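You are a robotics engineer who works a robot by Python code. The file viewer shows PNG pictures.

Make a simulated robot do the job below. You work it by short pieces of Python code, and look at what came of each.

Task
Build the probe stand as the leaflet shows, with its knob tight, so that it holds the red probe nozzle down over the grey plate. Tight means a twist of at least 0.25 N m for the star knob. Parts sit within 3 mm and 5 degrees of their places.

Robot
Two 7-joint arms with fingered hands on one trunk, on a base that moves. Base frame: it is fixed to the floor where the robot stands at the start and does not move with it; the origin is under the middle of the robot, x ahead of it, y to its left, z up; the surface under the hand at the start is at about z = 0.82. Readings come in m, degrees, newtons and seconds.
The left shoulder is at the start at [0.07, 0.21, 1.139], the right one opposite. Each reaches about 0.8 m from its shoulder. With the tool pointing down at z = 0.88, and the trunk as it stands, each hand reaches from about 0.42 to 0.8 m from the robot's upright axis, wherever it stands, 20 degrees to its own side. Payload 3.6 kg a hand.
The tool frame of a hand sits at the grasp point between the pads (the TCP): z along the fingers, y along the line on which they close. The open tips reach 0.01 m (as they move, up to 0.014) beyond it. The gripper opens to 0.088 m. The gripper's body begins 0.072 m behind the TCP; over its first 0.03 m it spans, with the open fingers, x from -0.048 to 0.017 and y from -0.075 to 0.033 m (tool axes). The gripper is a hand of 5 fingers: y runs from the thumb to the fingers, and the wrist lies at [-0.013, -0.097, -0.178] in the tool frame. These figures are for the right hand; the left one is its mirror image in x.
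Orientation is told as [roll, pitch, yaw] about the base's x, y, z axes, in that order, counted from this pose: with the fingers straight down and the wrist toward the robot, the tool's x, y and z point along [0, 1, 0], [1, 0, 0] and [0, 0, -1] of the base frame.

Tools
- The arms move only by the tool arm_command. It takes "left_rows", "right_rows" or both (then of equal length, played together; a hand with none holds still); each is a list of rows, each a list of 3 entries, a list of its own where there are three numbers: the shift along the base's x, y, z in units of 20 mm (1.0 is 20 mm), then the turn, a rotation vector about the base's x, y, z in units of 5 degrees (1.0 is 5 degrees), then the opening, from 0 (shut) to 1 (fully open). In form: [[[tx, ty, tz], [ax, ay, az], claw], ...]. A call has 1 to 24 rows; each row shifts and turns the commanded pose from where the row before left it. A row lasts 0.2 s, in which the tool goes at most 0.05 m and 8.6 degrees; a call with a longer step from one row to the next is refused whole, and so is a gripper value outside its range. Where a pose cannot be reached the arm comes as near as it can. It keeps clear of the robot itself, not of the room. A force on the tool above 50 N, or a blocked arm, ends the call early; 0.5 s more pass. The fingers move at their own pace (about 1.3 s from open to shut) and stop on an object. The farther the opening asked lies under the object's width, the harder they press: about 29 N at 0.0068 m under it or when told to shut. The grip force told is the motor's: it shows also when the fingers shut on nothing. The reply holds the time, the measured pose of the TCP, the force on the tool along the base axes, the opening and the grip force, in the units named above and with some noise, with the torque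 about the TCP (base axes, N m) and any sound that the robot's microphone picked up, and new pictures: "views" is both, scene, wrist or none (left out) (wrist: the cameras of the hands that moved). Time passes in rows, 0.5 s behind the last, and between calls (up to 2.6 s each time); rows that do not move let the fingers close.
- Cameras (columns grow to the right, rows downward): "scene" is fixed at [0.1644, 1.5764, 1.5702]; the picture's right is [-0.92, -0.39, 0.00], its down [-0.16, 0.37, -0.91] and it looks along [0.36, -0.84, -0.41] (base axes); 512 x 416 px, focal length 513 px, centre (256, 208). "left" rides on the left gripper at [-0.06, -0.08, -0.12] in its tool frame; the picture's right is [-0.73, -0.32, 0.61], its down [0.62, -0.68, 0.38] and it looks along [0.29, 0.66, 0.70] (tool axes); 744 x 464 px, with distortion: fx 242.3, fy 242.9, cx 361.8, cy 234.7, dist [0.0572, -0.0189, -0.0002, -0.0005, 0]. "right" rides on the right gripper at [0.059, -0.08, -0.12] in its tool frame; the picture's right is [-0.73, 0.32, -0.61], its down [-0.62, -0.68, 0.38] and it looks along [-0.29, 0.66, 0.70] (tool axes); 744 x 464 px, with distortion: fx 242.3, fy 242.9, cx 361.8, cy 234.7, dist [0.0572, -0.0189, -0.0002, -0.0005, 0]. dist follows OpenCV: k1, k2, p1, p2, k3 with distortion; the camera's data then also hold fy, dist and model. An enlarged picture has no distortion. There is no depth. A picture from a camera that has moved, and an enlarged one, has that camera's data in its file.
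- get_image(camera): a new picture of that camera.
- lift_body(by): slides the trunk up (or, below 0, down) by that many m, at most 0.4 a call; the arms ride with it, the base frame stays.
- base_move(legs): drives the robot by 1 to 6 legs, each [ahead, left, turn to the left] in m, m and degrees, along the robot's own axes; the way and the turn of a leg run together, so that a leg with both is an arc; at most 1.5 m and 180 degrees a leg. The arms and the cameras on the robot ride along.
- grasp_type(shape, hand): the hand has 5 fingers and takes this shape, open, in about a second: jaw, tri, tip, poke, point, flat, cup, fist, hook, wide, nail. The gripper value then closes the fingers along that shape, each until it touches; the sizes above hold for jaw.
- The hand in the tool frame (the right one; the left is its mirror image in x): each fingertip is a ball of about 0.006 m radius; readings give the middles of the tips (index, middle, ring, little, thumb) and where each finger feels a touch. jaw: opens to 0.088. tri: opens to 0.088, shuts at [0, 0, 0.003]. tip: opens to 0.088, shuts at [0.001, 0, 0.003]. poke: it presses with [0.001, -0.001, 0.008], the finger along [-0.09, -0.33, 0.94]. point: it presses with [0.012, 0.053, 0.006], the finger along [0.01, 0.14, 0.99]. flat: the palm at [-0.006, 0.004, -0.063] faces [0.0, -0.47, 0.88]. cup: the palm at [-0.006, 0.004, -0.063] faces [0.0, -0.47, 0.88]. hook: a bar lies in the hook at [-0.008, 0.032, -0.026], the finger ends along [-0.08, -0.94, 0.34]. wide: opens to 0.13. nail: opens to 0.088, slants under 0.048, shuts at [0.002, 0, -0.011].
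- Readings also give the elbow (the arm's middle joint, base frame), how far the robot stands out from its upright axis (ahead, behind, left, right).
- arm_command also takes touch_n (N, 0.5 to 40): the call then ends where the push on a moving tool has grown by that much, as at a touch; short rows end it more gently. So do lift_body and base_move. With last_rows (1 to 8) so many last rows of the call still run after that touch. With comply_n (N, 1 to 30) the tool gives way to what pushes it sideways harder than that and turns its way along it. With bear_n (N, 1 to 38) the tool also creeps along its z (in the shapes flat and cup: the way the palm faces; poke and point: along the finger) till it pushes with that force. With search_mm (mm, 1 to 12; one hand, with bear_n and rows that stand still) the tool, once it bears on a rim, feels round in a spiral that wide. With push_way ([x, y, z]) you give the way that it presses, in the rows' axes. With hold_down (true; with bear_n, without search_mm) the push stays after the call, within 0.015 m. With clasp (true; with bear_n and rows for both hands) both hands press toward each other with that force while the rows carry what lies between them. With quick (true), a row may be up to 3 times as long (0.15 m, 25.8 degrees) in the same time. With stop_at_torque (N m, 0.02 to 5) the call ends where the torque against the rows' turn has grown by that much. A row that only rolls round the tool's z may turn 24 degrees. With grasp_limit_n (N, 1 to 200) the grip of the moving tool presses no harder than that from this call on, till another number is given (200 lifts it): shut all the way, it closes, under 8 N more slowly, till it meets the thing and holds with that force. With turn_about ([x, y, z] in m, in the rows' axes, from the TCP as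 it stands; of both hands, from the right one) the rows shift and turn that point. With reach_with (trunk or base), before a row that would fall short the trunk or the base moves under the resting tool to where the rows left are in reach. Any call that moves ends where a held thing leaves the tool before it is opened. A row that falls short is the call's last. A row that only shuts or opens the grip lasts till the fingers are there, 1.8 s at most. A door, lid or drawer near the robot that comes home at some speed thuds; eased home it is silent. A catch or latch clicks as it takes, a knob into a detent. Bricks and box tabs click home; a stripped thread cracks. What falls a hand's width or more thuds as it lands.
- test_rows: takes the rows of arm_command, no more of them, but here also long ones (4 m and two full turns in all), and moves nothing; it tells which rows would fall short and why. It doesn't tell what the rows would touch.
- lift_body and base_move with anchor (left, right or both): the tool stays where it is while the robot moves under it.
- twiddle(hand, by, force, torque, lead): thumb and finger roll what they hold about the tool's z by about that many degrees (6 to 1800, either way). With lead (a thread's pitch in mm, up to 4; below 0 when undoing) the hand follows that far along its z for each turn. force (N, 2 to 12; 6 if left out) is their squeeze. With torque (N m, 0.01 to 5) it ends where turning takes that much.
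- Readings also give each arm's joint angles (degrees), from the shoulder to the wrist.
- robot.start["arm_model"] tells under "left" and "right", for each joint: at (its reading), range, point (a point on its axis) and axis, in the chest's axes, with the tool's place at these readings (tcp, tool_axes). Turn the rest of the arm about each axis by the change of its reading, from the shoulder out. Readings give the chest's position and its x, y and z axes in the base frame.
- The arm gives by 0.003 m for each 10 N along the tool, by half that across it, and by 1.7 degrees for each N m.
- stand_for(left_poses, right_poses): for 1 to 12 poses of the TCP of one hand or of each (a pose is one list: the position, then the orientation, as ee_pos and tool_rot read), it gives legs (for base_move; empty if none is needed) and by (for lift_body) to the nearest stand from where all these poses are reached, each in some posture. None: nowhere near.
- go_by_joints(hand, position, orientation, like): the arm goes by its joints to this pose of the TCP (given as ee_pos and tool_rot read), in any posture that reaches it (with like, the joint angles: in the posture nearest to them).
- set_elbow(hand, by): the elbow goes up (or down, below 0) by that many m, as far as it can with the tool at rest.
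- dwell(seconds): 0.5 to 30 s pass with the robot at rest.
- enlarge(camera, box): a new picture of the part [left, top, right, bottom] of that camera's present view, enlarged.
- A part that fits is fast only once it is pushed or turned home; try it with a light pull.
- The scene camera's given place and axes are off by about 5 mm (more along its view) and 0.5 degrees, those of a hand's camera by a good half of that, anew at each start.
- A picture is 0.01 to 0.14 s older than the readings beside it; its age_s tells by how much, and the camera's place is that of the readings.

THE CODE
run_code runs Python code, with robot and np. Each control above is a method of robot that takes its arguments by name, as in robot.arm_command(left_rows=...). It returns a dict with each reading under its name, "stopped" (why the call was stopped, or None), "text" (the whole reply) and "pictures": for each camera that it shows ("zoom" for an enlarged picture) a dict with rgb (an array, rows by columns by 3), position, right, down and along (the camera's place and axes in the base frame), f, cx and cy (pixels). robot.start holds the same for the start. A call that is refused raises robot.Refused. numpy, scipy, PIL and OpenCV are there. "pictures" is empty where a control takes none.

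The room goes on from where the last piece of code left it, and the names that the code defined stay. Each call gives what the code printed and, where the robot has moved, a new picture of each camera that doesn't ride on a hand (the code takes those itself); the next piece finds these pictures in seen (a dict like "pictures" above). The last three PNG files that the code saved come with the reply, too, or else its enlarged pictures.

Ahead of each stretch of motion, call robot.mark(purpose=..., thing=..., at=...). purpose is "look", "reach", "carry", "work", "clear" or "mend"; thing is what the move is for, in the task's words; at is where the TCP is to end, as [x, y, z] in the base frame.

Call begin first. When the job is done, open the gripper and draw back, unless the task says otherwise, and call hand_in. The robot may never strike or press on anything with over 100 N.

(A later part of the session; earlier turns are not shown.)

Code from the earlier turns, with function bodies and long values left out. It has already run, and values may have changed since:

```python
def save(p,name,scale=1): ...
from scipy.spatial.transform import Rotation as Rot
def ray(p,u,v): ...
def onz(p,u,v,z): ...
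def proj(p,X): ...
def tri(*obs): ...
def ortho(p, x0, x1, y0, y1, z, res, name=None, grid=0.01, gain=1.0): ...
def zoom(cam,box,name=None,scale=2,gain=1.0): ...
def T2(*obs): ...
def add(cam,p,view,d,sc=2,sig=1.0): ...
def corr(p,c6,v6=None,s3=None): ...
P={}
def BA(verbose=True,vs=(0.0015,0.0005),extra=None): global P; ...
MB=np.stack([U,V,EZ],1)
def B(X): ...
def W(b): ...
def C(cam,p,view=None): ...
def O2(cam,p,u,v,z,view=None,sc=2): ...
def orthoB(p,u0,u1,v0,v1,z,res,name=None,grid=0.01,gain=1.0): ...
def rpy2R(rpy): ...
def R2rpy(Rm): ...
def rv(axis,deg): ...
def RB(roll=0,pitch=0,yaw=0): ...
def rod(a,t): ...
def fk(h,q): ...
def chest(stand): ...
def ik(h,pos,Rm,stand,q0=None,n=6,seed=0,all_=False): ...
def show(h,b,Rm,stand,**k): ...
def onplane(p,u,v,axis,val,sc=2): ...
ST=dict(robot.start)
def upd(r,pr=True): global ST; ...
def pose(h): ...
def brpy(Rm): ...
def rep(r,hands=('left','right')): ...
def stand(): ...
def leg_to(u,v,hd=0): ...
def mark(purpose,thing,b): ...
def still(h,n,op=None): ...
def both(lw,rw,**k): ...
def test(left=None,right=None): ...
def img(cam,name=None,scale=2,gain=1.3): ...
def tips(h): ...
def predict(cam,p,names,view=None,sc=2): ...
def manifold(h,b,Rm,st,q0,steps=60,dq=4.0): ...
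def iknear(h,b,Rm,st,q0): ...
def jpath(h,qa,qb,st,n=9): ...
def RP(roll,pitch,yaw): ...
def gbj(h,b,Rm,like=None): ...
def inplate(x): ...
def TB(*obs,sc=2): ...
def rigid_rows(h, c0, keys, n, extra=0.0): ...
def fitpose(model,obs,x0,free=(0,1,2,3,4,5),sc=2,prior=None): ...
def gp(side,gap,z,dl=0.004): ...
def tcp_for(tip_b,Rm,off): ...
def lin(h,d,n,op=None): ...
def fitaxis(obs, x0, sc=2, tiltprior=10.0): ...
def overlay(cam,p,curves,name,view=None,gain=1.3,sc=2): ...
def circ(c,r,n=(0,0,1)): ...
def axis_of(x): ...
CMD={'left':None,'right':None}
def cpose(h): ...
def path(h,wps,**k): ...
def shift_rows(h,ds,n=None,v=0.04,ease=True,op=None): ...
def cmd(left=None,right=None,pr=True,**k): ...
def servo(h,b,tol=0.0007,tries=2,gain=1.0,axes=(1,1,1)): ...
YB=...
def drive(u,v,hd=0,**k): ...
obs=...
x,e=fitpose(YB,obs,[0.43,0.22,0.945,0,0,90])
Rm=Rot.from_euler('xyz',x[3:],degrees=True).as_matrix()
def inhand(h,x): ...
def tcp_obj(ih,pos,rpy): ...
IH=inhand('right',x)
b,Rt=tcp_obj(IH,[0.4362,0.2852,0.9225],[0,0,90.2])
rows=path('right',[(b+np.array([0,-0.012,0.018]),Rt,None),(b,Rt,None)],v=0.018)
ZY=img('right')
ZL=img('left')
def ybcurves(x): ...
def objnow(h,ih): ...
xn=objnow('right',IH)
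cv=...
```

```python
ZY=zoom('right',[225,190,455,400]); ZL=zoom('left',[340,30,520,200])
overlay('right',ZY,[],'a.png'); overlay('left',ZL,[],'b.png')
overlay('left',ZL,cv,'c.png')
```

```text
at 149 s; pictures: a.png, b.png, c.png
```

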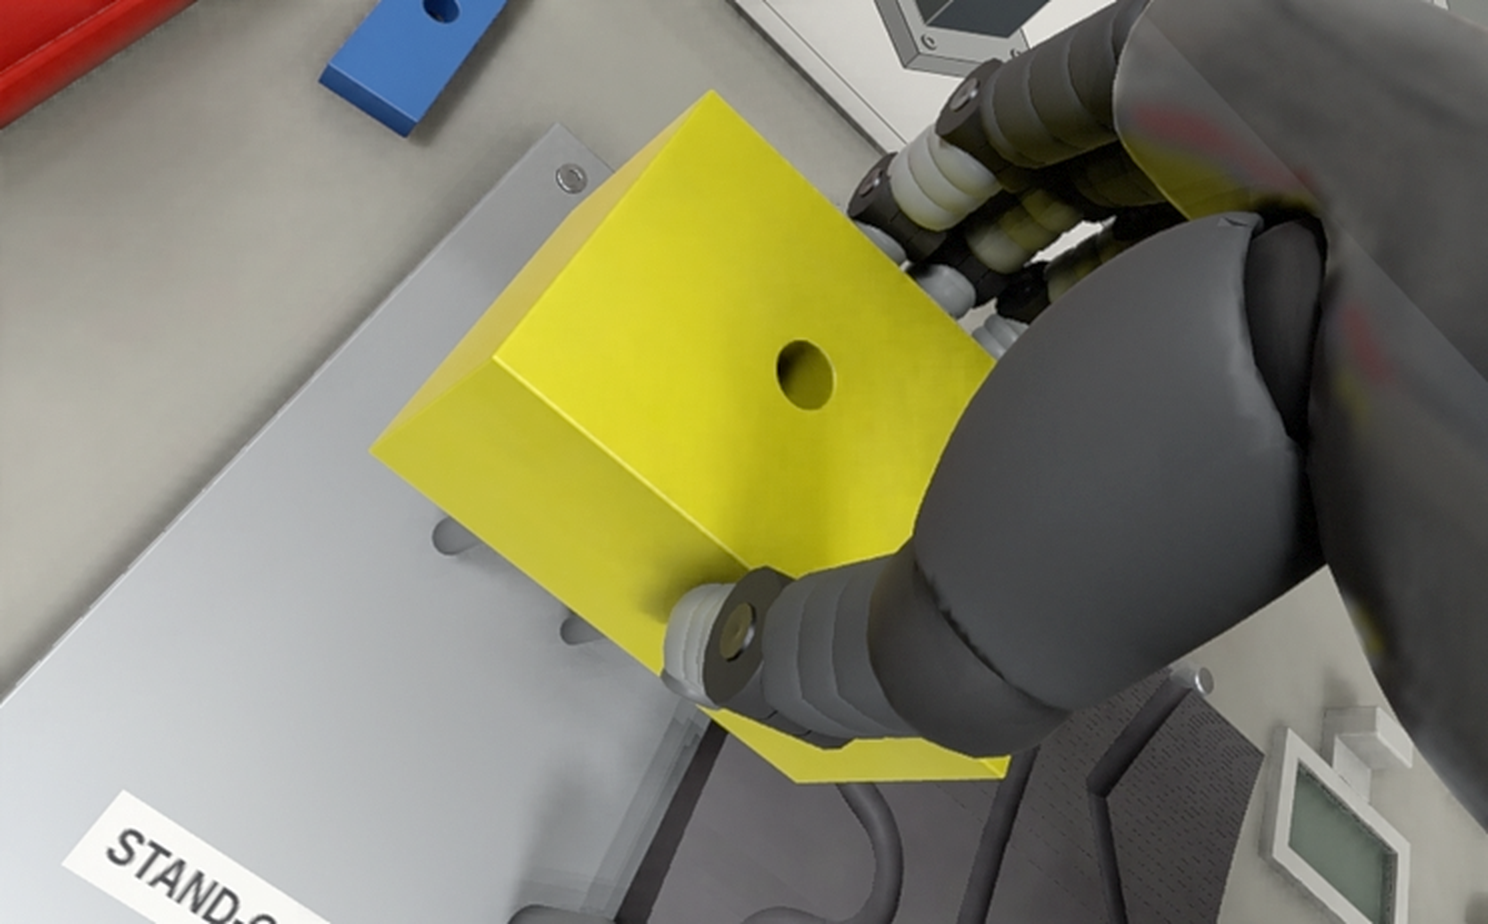

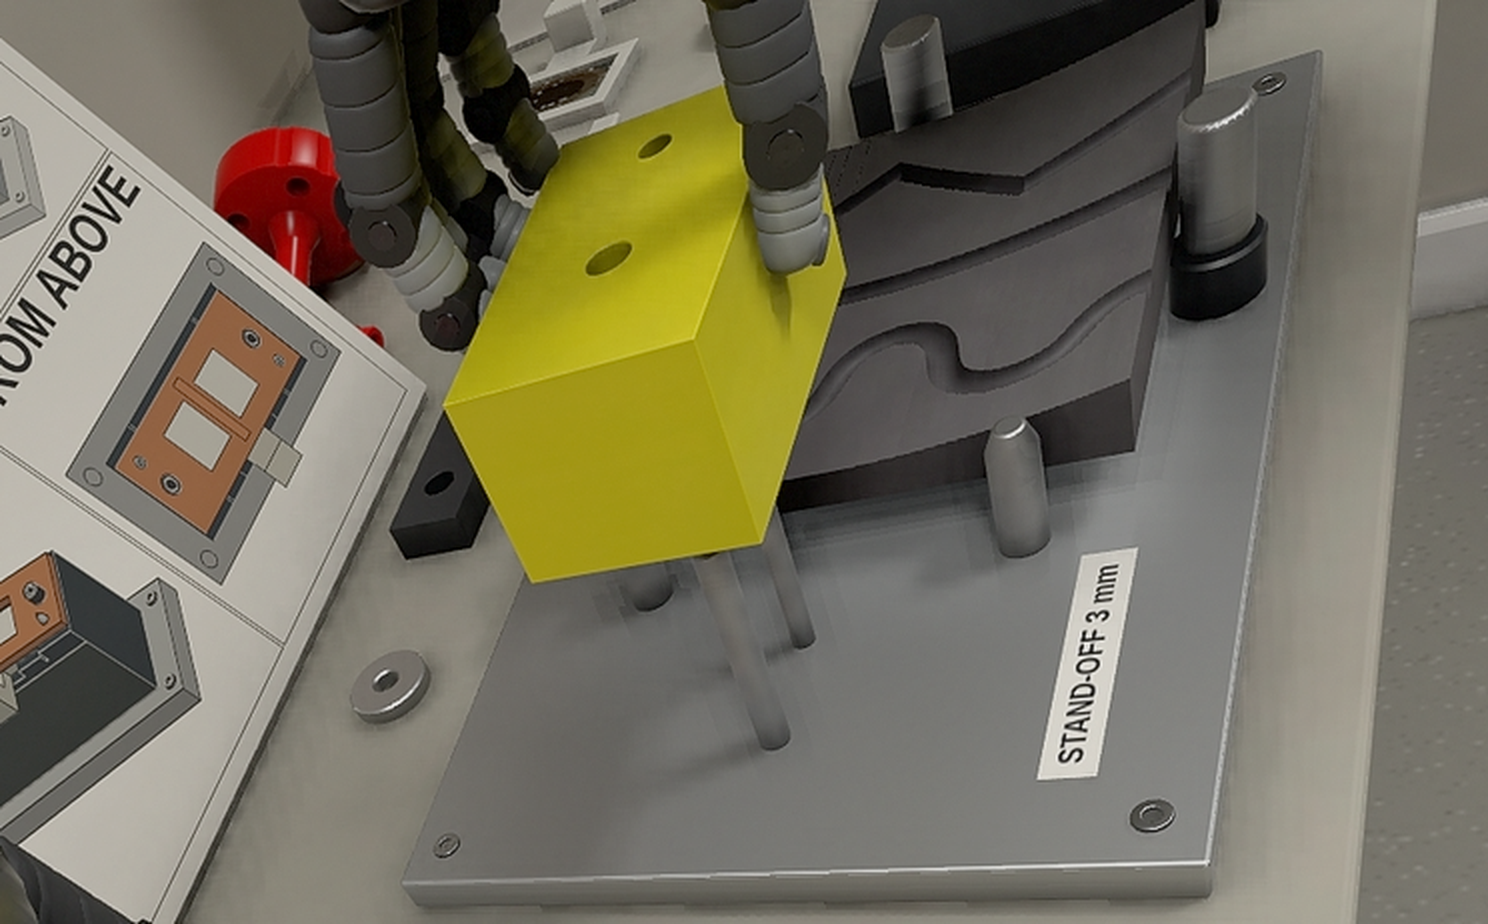

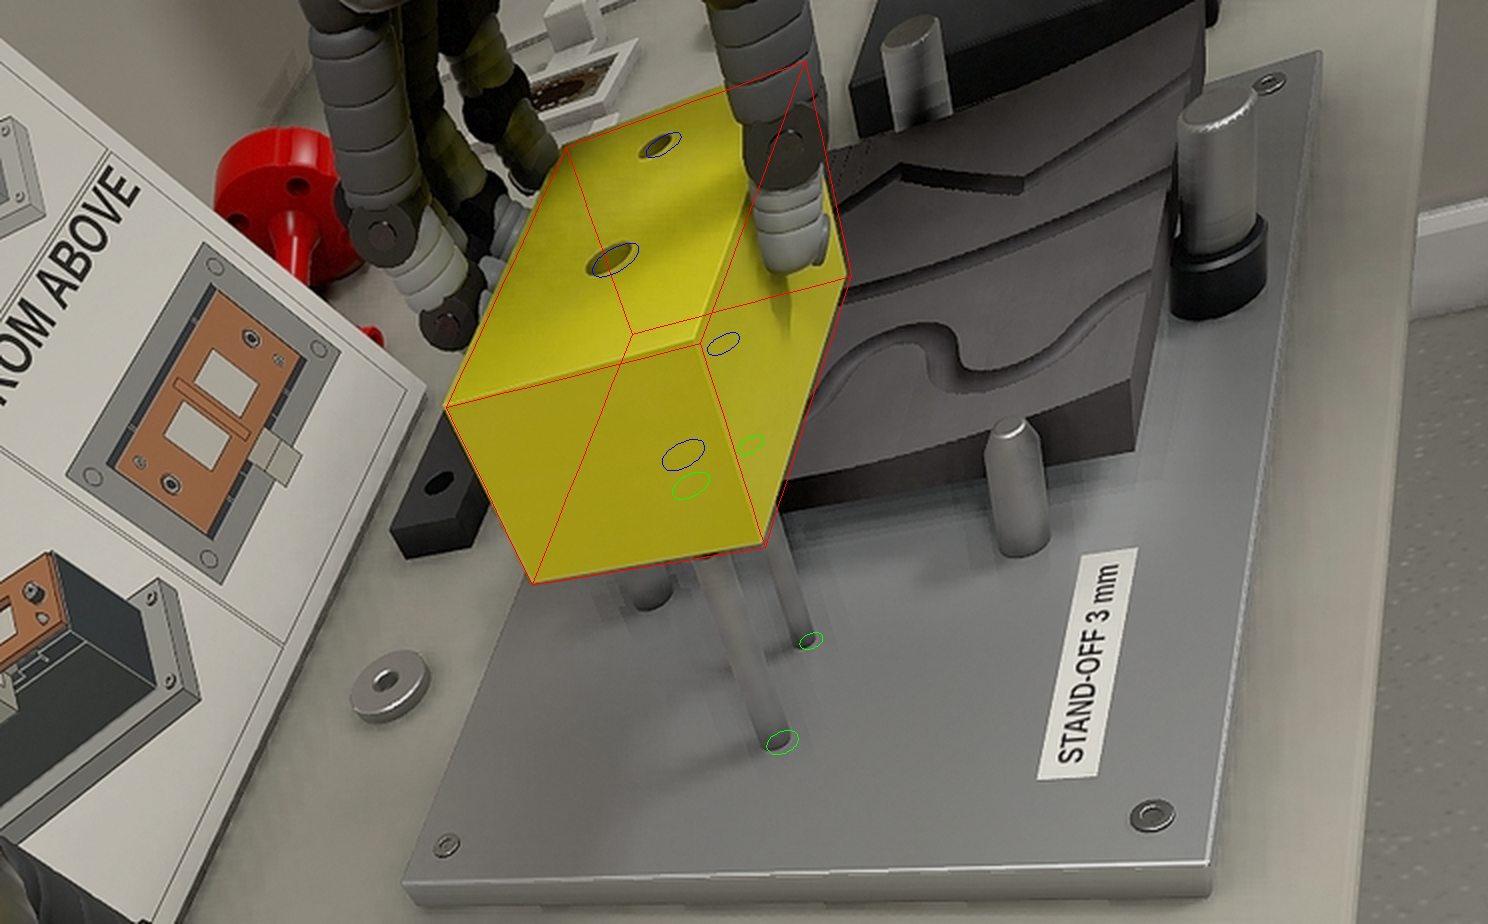

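```python
obs=[('right',ZY,'A',713,91),('right',ZY,'D',497,358),('right',ZY,'Db',371,452),('right',ZY,'Cb',796,782),('right',ZY,'C',1005,776),('right',ZY,'big',806,375),
('left',ZL,'A',446,406),('left',ZL,'D',695,340),('left',ZL,'Ab',532,582),('left',ZL,'Db',762,544),('left',ZL,'Cb',847,273),('left',ZL,'big',608,258),('left',ZL,'sm',655,146)]
x,e=fitpose(YB,obs,xn); print(np.round(x,4),e)
for n,a,b_ in [('stud',(452,537),(773,738)),('dowel',(575,631),(803,640)),('screw',(571,178),(447,845)),('big',(806,375),(608,258)),('A',(713,91),(446,406)),('D',(497,358),(695,340)),('Db',(371,452),(762,544)),('Cb',(796,782),(847,273))]:
    print(n,TB(('right',ZY,*a),('left',ZL,*b_)))
Rm=Rot.from_euler('xyz',x[3:],degrees=True).as_matrix()
print('big bottom',np.round(x[:3]+Rm@[0.0075,0,0],4),'small bottom',np.round(x[:3]+Rm@[-0.0275,0,0],4))
print(np.round(B(P['screw_BL']),4))
```

```text
[ 0.436   0.2829  0.9216  0.2342 -0.0016 90.2177] [1.5 1.2 1.5 1.7 1.  1.3 0.7 1.1 0.9 1.  1.  1.6 1.7]
stud (array([0.4372, 0.291 , 0.8351]), [1.7, 1.7])
dowel (array([0.4373, 0.2567, 0.8348]), [1.5, 1.5])
screw (array([0.5253, 0.3221, 0.835 ]), [1.3, 1.3])
big (array([0.4361, 0.291 , 0.9649]), [1.4, 1.4])
A (array([0.4609, 0.3227, 0.964 ]), [1.1, 1.1])
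D (array([0.4111, 0.3225, 0.9645]), [1.1, 1.1])
Db (array([0.4107, 0.3225, 0.9213]), [1.2, 1.2])
Cb (array([0.4104, 0.244 , 0.9226]), [1.3, 1.3])
big bottom [0.4359 0.2904 0.9216] small bottom [0.4361 0.2554 0.9216]
[0.5245 0.3224 0.8359]
at 149 s; pictures: none, as the robot has not moved
```

```python
rows=lin('right',[0.0013,0.0005,-0.002],1)+lin('right',[0,0,-0.032],8)+lin('right',[0,0,-0.055],11)
r=cmd(right=rows,touch_n=5)
ZL=zoom('left',[340,30,520,200],'b.png',gain=1.3)
```

```text
t 151.3 stopped: stopped in row 9 (right hand): the force on the tool changed by as much as was asked; the commanded pose now lies on the row's line, as far along as the tool got
  right [0.441  0.2839 0.9288] [0.4 0.4 4.8] F [-0.7  0.5  0.5] T [-0.   -0.02  0.02] op 0.0375 gf 20.3 q [  98.   31. -106.  106. -124.   67.  -99.]
   right_touch [[0.0049, 0.0229, 0.0031], [-0.0093, 0.0216, 0.0027], [-0.0228, 0.0192, -0.0004], [-0.0365, 0.0192, -0.0092], [0.0001, -0.029, 0.0032]]
   right joints allow a turn about the tool's z of [90.0, -40.0]
at 151 s; pictures: scene, b.png
```

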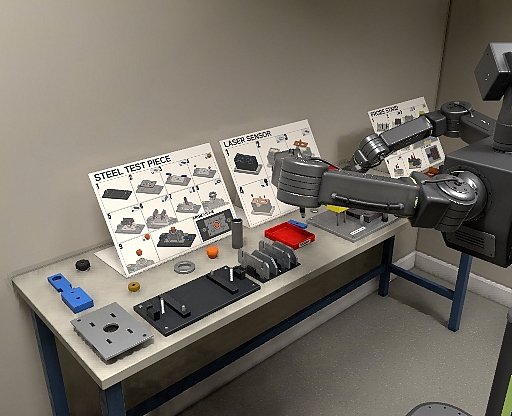

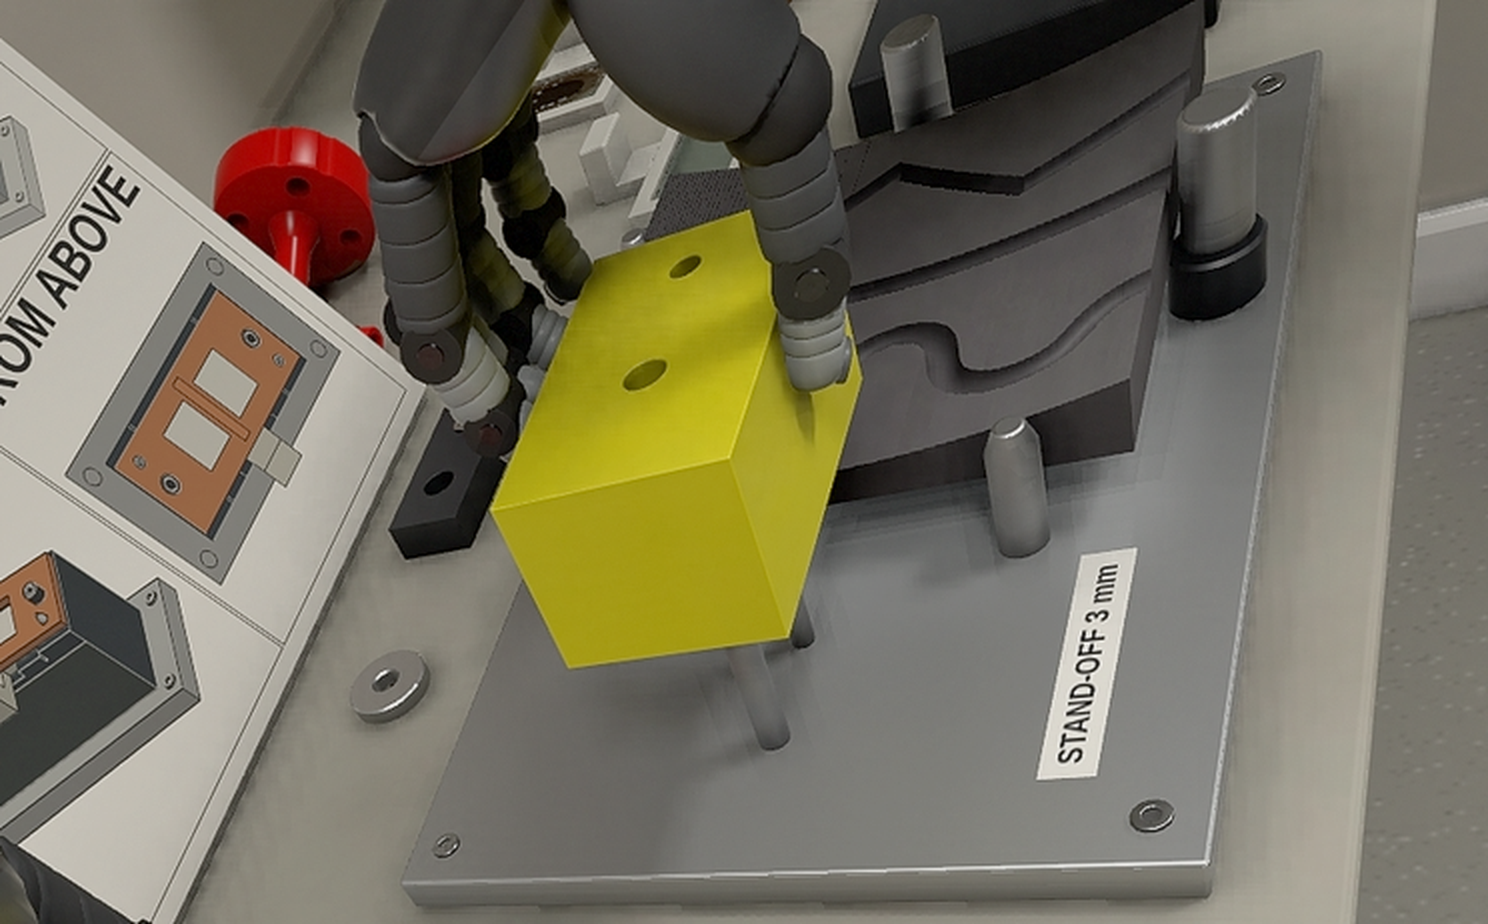

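```python
ZY=zoom('right',[225,190,455,400],'a.png',gain=1.3)
print(ST['right_force'] if 'right_force' in ST else list(ST.keys()))
```

```text
[-0.4, 0.7, 0.5]
at 151 s; pictures: a.png
```

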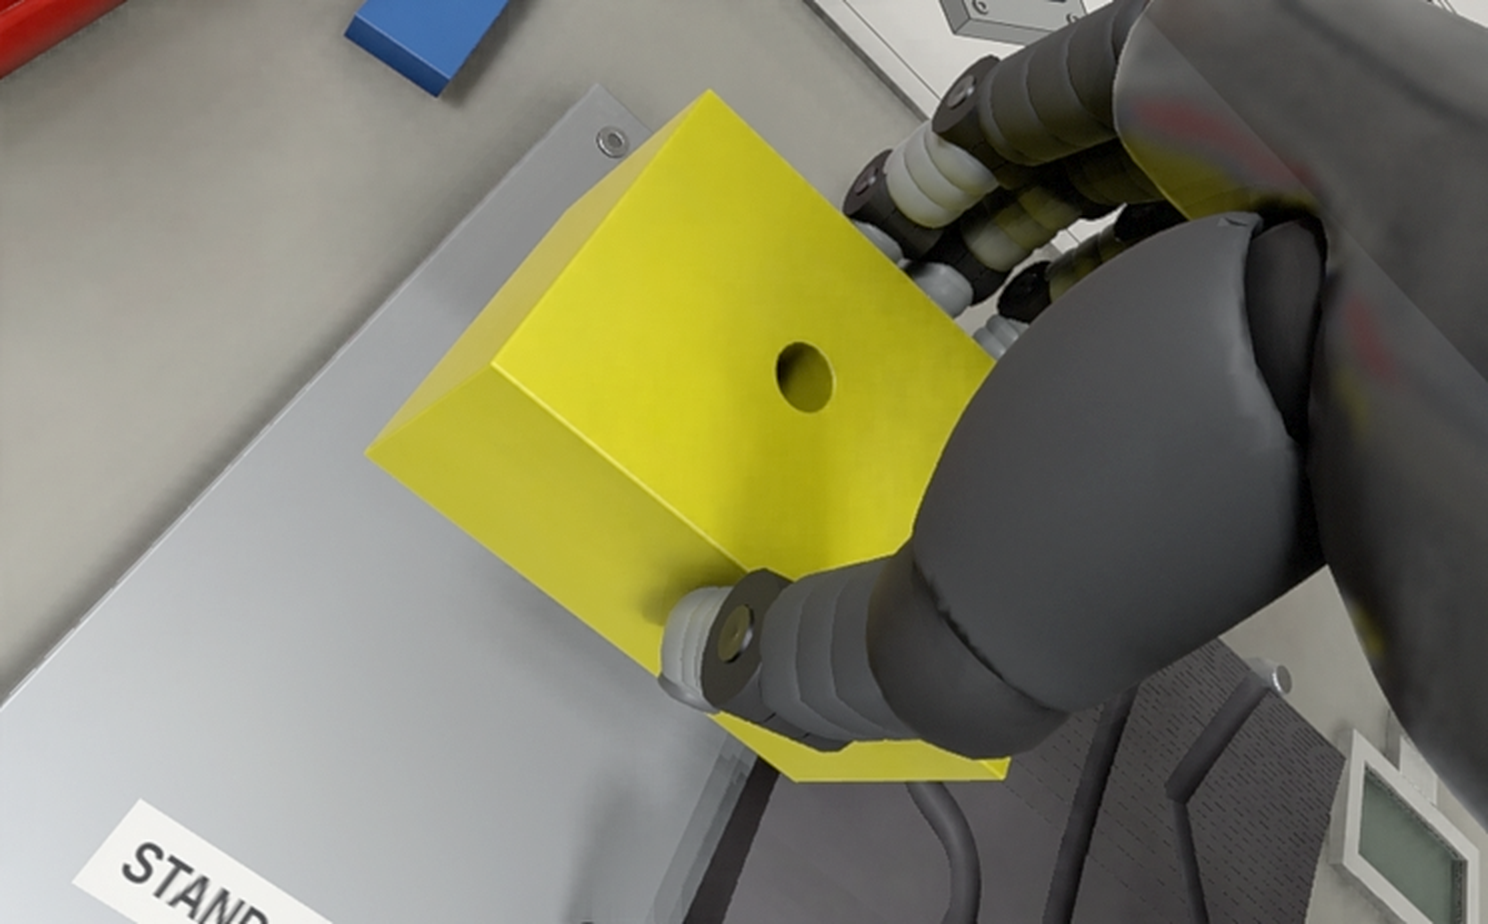

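```python
obs=[('right',ZY,'A',711,90),('right',ZY,'D',494,364),('right',ZY,'Db',366,454),('right',ZY,'Cb',795,781),('right',ZY,'C',1005,779),('right',ZY,'big',805,377),
('left',ZL,'A',493,510),('left',ZL,'D',730,458),('left',ZL,'Ab',568,667),('left',ZL,'Db',788,638),('left',ZL,'Cb',862,378),('left',ZL,'big',645,375),('left',ZL,'sm',685,266)]
x,e=fitpose(YB,obs,xn); print(np.round(x,4),e)
Rm=Rot.from_euler('xyz',x[3:],degrees=True).as_matrix()
print('big bottom',np.round(x[:3]+Rm@[0.0075,0,0],4),'small bottom',np.round(x[:3]+Rm@[-0.0275,0,0],4))
for n,a,b_ in [('screw',(611,142),(447,845)),('big',(805,377),(645,375)),('A',(711,90),(493,510)),('D',(494,364),(730,458)),('Db',(366,454),(788,638)),('Cb',(795,781),(862,378))]:
    print(n,TB(('right',ZY,*a),('left',ZL,*b_)))
cv=ybcurves(x)+[(circ([0.4372,0.291,z],.004),(0,255,0)) for z in(.835,.915)]+[(circ([0.4373,0.2567,z],.003),(0,255,0)) for z in (.835,.8966)]
overlay('left',ZL,cv,'b.png')
```

```text
[ 0.4374  0.2822  0.8965  0.168  -0.435  90.7428] [1.2 1.4 1.8 1.8 1.5 1.3 0.9 1.2 1.2 1.  1.2 1.5 1.8]
big bottom [0.4373 0.2897 0.8965] small bottom [0.4377 0.2547 0.8963]
screw (array([0.5263, 0.321 , 0.8333]), [1.5, 1.5])
big (array([0.4377, 0.2894, 0.9393]), [1.4, 1.4])
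A (array([0.4622, 0.3219, 0.9392]), [1.1, 1.1])
D (array([0.4119, 0.3213, 0.9399]), [1.3, 1.3])
Db (array([0.4116, 0.3218, 0.8963]), [1.4, 1.4])
Cb (array([0.4124, 0.2423, 0.8966]), [1.5, 1.5])
at 151 s; pictures: b.png
```

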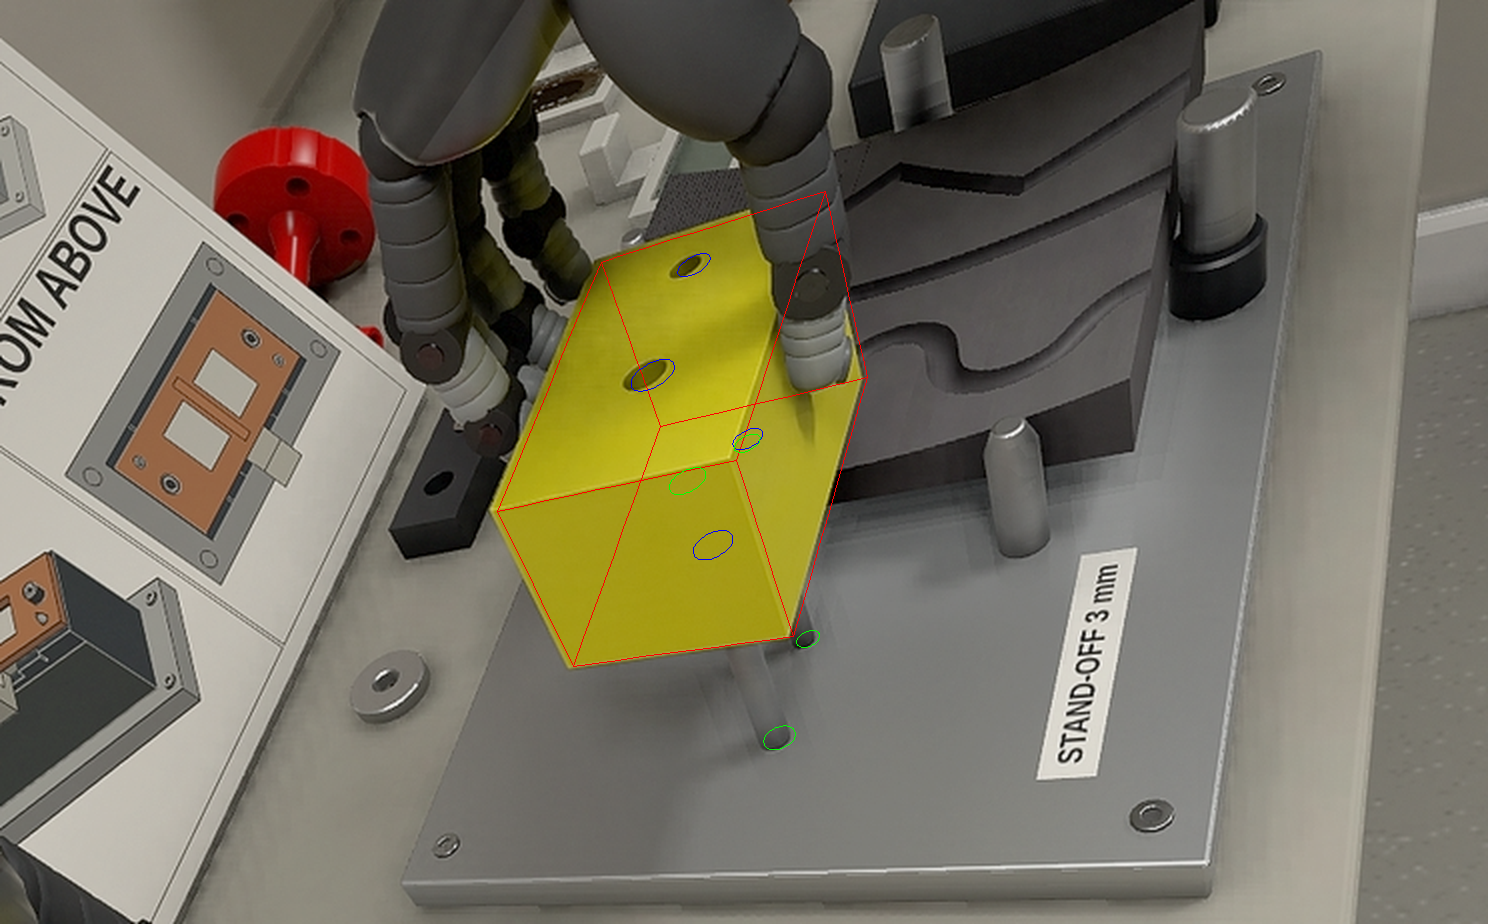

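```python
rows=[[[0,0,-0.05],[0,0,-0.13],0]]+lin('right',[0,0,-0.009],3)+lin('right',[0,0,-0.056],12)
r=cmd(right=rows,touch_n=9,comply_n=3)
ZL=zoom('left',[340,30,520,200],'b.png',gain=1.3)
```

```text
t 152.6 stopped: stopped in row 5 (right hand): the force on the tool changed by as much as was asked; the commanded pose now lies on the row's line, as far along as the tool got
  right [0.4414 0.2838 0.9286] [0.3 0.5 4.3] F [-1.1 -0.9  2.7] T [0.03 0.07 0.01] op 0.0376 gf 20.2 q [  98.   31. -106.  106. -123.   67.  -99.]
   right_touch [[0.0053, 0.0218, 0.0034], [-0.0098, 0.0207, 0.0028], [-0.023, 0.0187, 0.0004], [-0.0353, 0.0188, -0.0081], [0.0007, -0.0285, 0.0027]]
   right joints allow a turn about the tool's z of [90.0, -40.0]
at 153 s; pictures: scene, b.png
```

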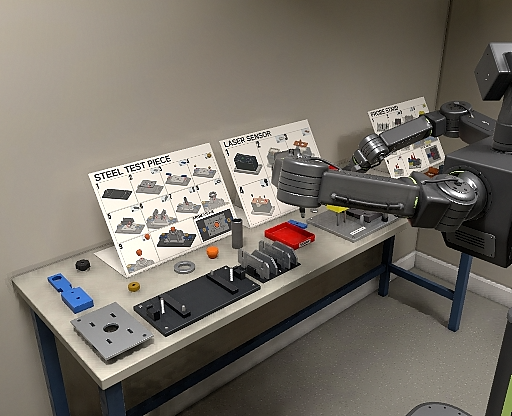

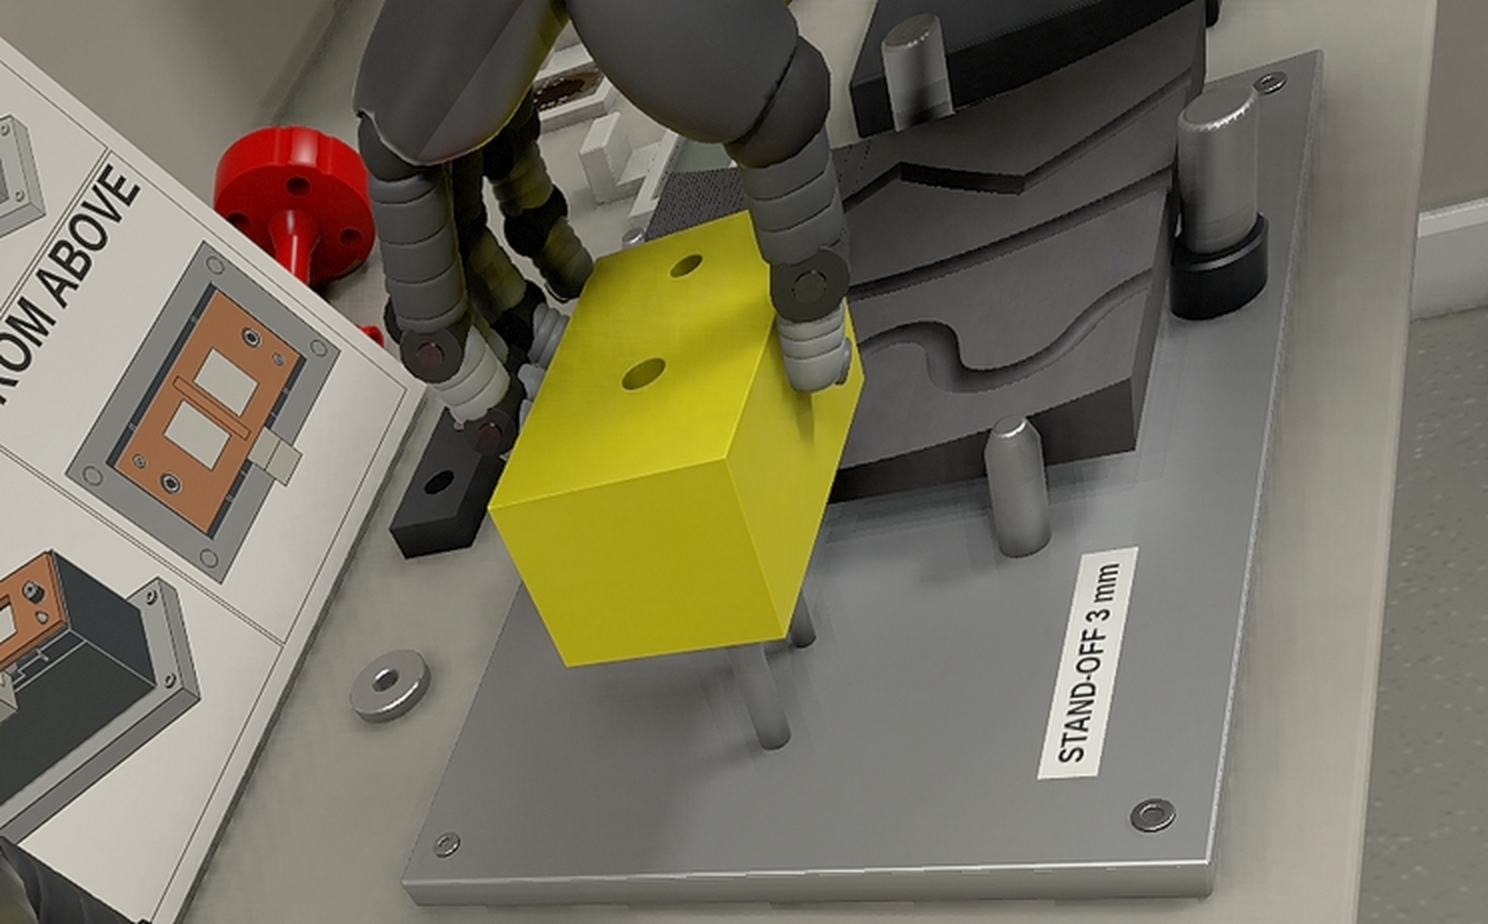

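```python
Fs=[];Ts=[]
for i in range(3):
    r=robot.dwell(seconds=0.5); Fs.append(B(r['right_force'])); Ts.append(B(r['right_torque']))
print(np.round(Fs,2),np.round(Ts,3)); print(r['text'][:1500])
ZL2=zoom('left',[405,95,465,175],'b.png',gain=1.5)
```

```text
[[-0.14 -1.16  1.8 ]
 [-1.66  0.02  1.4 ]
 [-0.88  0.48  2.  ]] [[ 0.032  0.026 -0.01 ]
 [ 0.014  0.017  0.01 ]
 [ 0.001  0.022  0.03 ]]
clock: 154.1
left_ee_pos: [0.5724, 0.295, 0.9645]
left_tool_rot: [-10.0, -0.1, -70.1]
left_force: [0.1, 0.7, 0.0]
left_mean force: [0.02, -0.12, 0.44]
left_torque: [0.0, 0.02, -0.03]
left_opening: 0.0528
left_grasp_force: 0.1
left_shape: tip
left_fingertips: [[0.0007, 0.0319, 0.0032], [0.0081, -0.0044, -0.0395], [0.0219, -0.0058, -0.0468], [0.0308, -0.0067, -0.0521], [0.0004, -0.0333, 0.0035]]
left_joint angles: [111.1, 55.6, -117.4, 106.0, 110.6, -40.5, -2.8]
left_elbow: [0.4554, 0.661, 1.1964]
right_ee_pos: [0.5188, 0.0774, 0.9286]
right_tool_rot: [0.3, 0.5, -19.9]
right_force: [-0.6, 0.8, 2.0]
right_mean force: [0.09, -0.28, 2.32]
right_torque: [0.01, 0.02, 0.03]
right_opening: 0.0376
right_grasp_force: 19.9
right_shape: jaw
right_fingertips: [[0.0045, 0.0245, 0.0031], [-0.0094, 0.0237, 0.0029], [-0.0232, 0.023, -0.0004], [-0.0361, 0.0221, -0.0105], [0.0004, -0.0328, 0.0032]]
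right_touch: [[0.0044, 0.0218, 0.0026], [-0.0081, 0.0209, 0.0021], [-0.0229, 0.019, 0.0003], [-0.0357, 0.0194, -0.0086], [0.0002, -0.0287, 0.0037]]
right_joint angles: [98.1, 31.0, -105.7, 105.6, -123.5, 67.1, -98.9]
right_elbow: [0.2138, -0.0977, 1.1728]
trunk travel left (down, up): [-0.676, 0.264]
robot x, y, heading: [0.036, 0.3546, -23.9]
stands out: [0.607, 0.267, 0.524, 0.41]
chest position: [0.0407, 0.3555, 1.1399]
chest axes: [[0.9135, -0.4069, -0.0028], [0.4069, 0.9135, -0.0006], [0.0028, -0.0006, 1.0]]
at 154 s; pictures: scene, b.png
```

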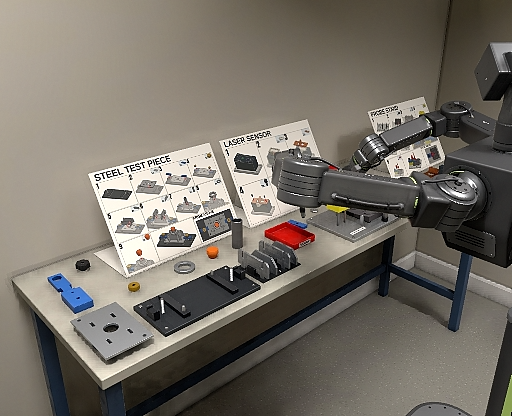

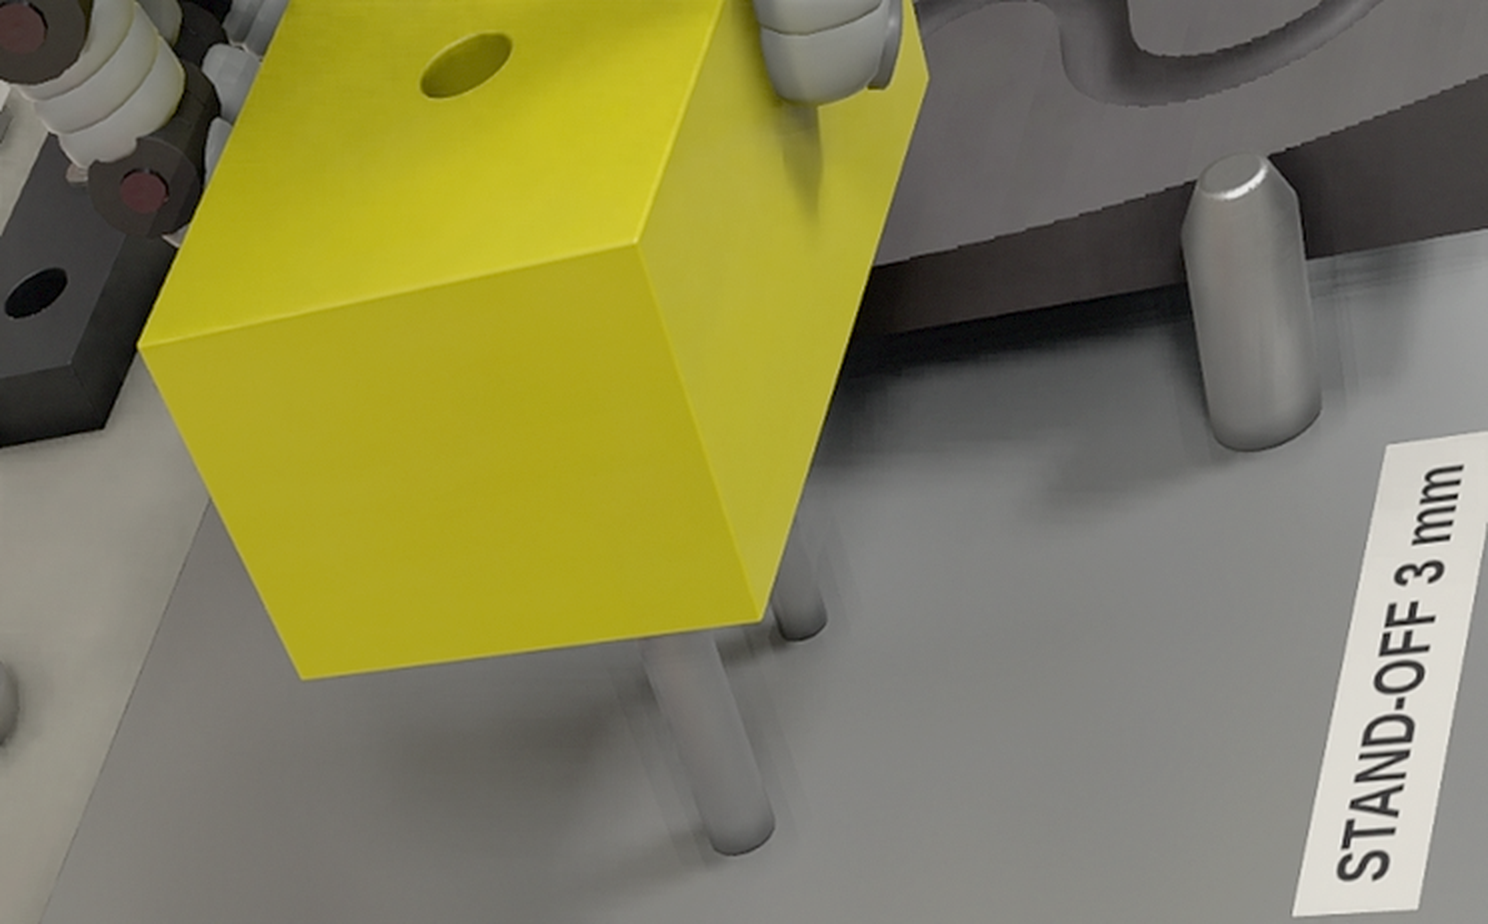

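```python
c=C('left',ZL2)
for n,(u,v),z in [('stud base',(741,829),0.835),('stud mid',(679,648),0.872),('hole',(466,66),0.940),('dowel base',(801,619),0.835),('Ab',(303,679),0.897),('Db',(762,620),0.897),('Cb',(929,78),0.897),('A',(141,347),0.94),('D',(637,243),0.94)]:
    print(n,np.round(O2('left',ZL2,u,v,z),4))
print(np.round(B(c['position']),4))
o,d=ray(c,679/2,648/2); o=B(o);d=B(d); sb=O2('left',ZL2,741,829,0.835); t=(sb[1]-o[1])/d[1]; print(np.round(o+t*d,4))
```

```text
stud base [0.4387 0.2908 0.835 ]
stud mid [0.4346 0.298  0.872 ]
hole [0.4393 0.2892 0.94  ]
dowel base [0.4389 0.256  0.835 ]
Ab [0.4636 0.3226 0.897 ]
Db [0.4136 0.3222 0.897 ]
Cb [0.4133 0.2436 0.897 ]
A [0.4643 0.3211 0.94  ]
D [0.4144 0.3207 0.94  ]
[0.3152 0.538  1.0972]
[0.4382 0.2908 0.8652]
at 154 s; pictures: none, as the robot has not moved
```

```python
rows=lin('right',[-0.0005,0.0003,0.0008],1)+lin('right',[-0.0007,0.0003,0],1)+lin('right',[0,0,-0.009],3)+lin('right',[0,0,-0.057],12)
r=cmd(right=rows,touch_n=7,comply_n=3)
ZL=zoom('left',[340,30,520,200],'b.png',gain=1.3)
```

```text
t 155.6 stopped: stopped in row 6 (right hand): the force on the tool changed by as much as was asked; the commanded pose now lies on the row's line, as far along as the tool got
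  right [0.4412 0.2839 0.9286] [0.3 0.5 4.3] F [-1.2  0.7  2.1] T [0.02 0.03 0.03] op 0.0377 gf 20.3 q [  98.   31. -106.  106. -124.   67.  -99.]
   right_touch [[0.0047, 0.0217, 0.0029], [-0.0091, 0.0207, 0.0035], [-0.0234, 0.0184, 0.0001], [-0.0359, 0.0183, -0.0088], [0.0004, -0.0296, 0.0022]]
   right joints allow a turn about the tool's z of [90.0, -40.0]
at 156 s; pictures: scene, b.png
```

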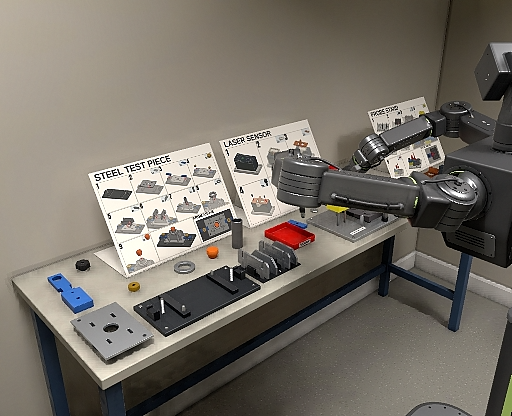

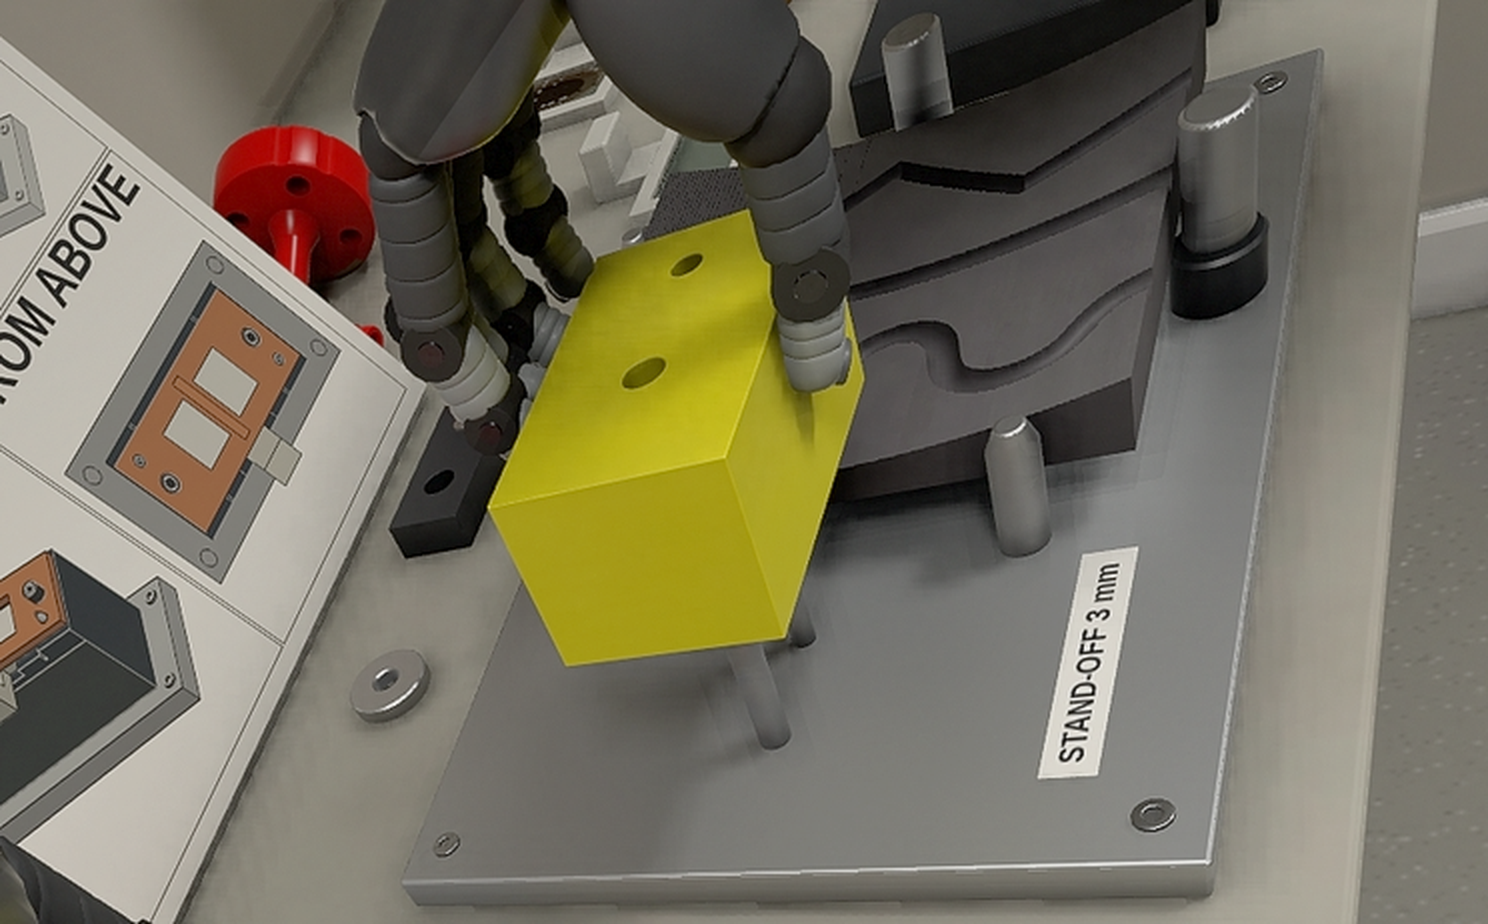

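```python
mark('work','yellow block',[0.440,0.284,0.866])
r=cmd(right=still('right',3),bear_n=6,search_mm=3)
print(r['text'][:600])
ZL=zoom('left',[340,30,520,200],'b.png',gain=1.3)
```

```text
t 171.0 stopped: stopped in row 3 (right hand): it sank and bears again, or is held from two sides; the commanded pose is now the measured one
  right [0.4417 0.2822 0.8658] [-0.1 -0.3  4. ] F [-1.8 -0.5  0.7] T [-0.01  0.03  0.02] op 0.0376 gf 19.7 q [  91.   30. -108.  104. -133.   64.  -94.]
   left_mean force [-0.02, -0.01, 0.08]
   right_mean force [-0.47, -0.08, 1.07]
   right_touch [[0.0058, 0.0212, 0.0033], [-0.0091, 0.0194, 0.0025], [-0.0232, 0.019, -0.0004], [-0.0362, 0.0186, -0.0088], [0.0002, -0.0293, 0.0026]]
   right joints allow a turn about the tool's z of [90.0, -40.0]
   the right tool went since the first touch [0.0004, -0.0009, -0.0617]
clock: 171.0
left_ee_pos: [0.5726, 0.2949, 0.9643]
left_tool_rot: [-10.1, -0.1, -70.2]
left_force: [-0.6, -0.5, 0.3]
left_mean force: [-0.02, -0.01, 0.08]
left_torque: [-0.01, 0.01, -0.02]
left_opening: 0.0528
left_grasp_force: 0.2
left_shape: tip
left_fingertips: [[0.0007, 0.0319, 0.0032], [0.0081, -0.0044, -0.0395], [0.0219, -0.0058, -0.0468], [0.0308, -0.0067, -0.0521], [0.0004, -0.0333, 0.0035]]
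left_joint angles: [111.0, 55.6, -117.4, 105.9, 110.6, -40.5, -2.8]
left_elbow: [0.4549, 0.6616, 1.1973]
right_ee_pos: [0.5186, 0.0759, 0.8658]
right_tool_rot: [-0.1, -0.3, -20.2]
right_force: [-1.
at 171 s; pictures: scene, b.png
```

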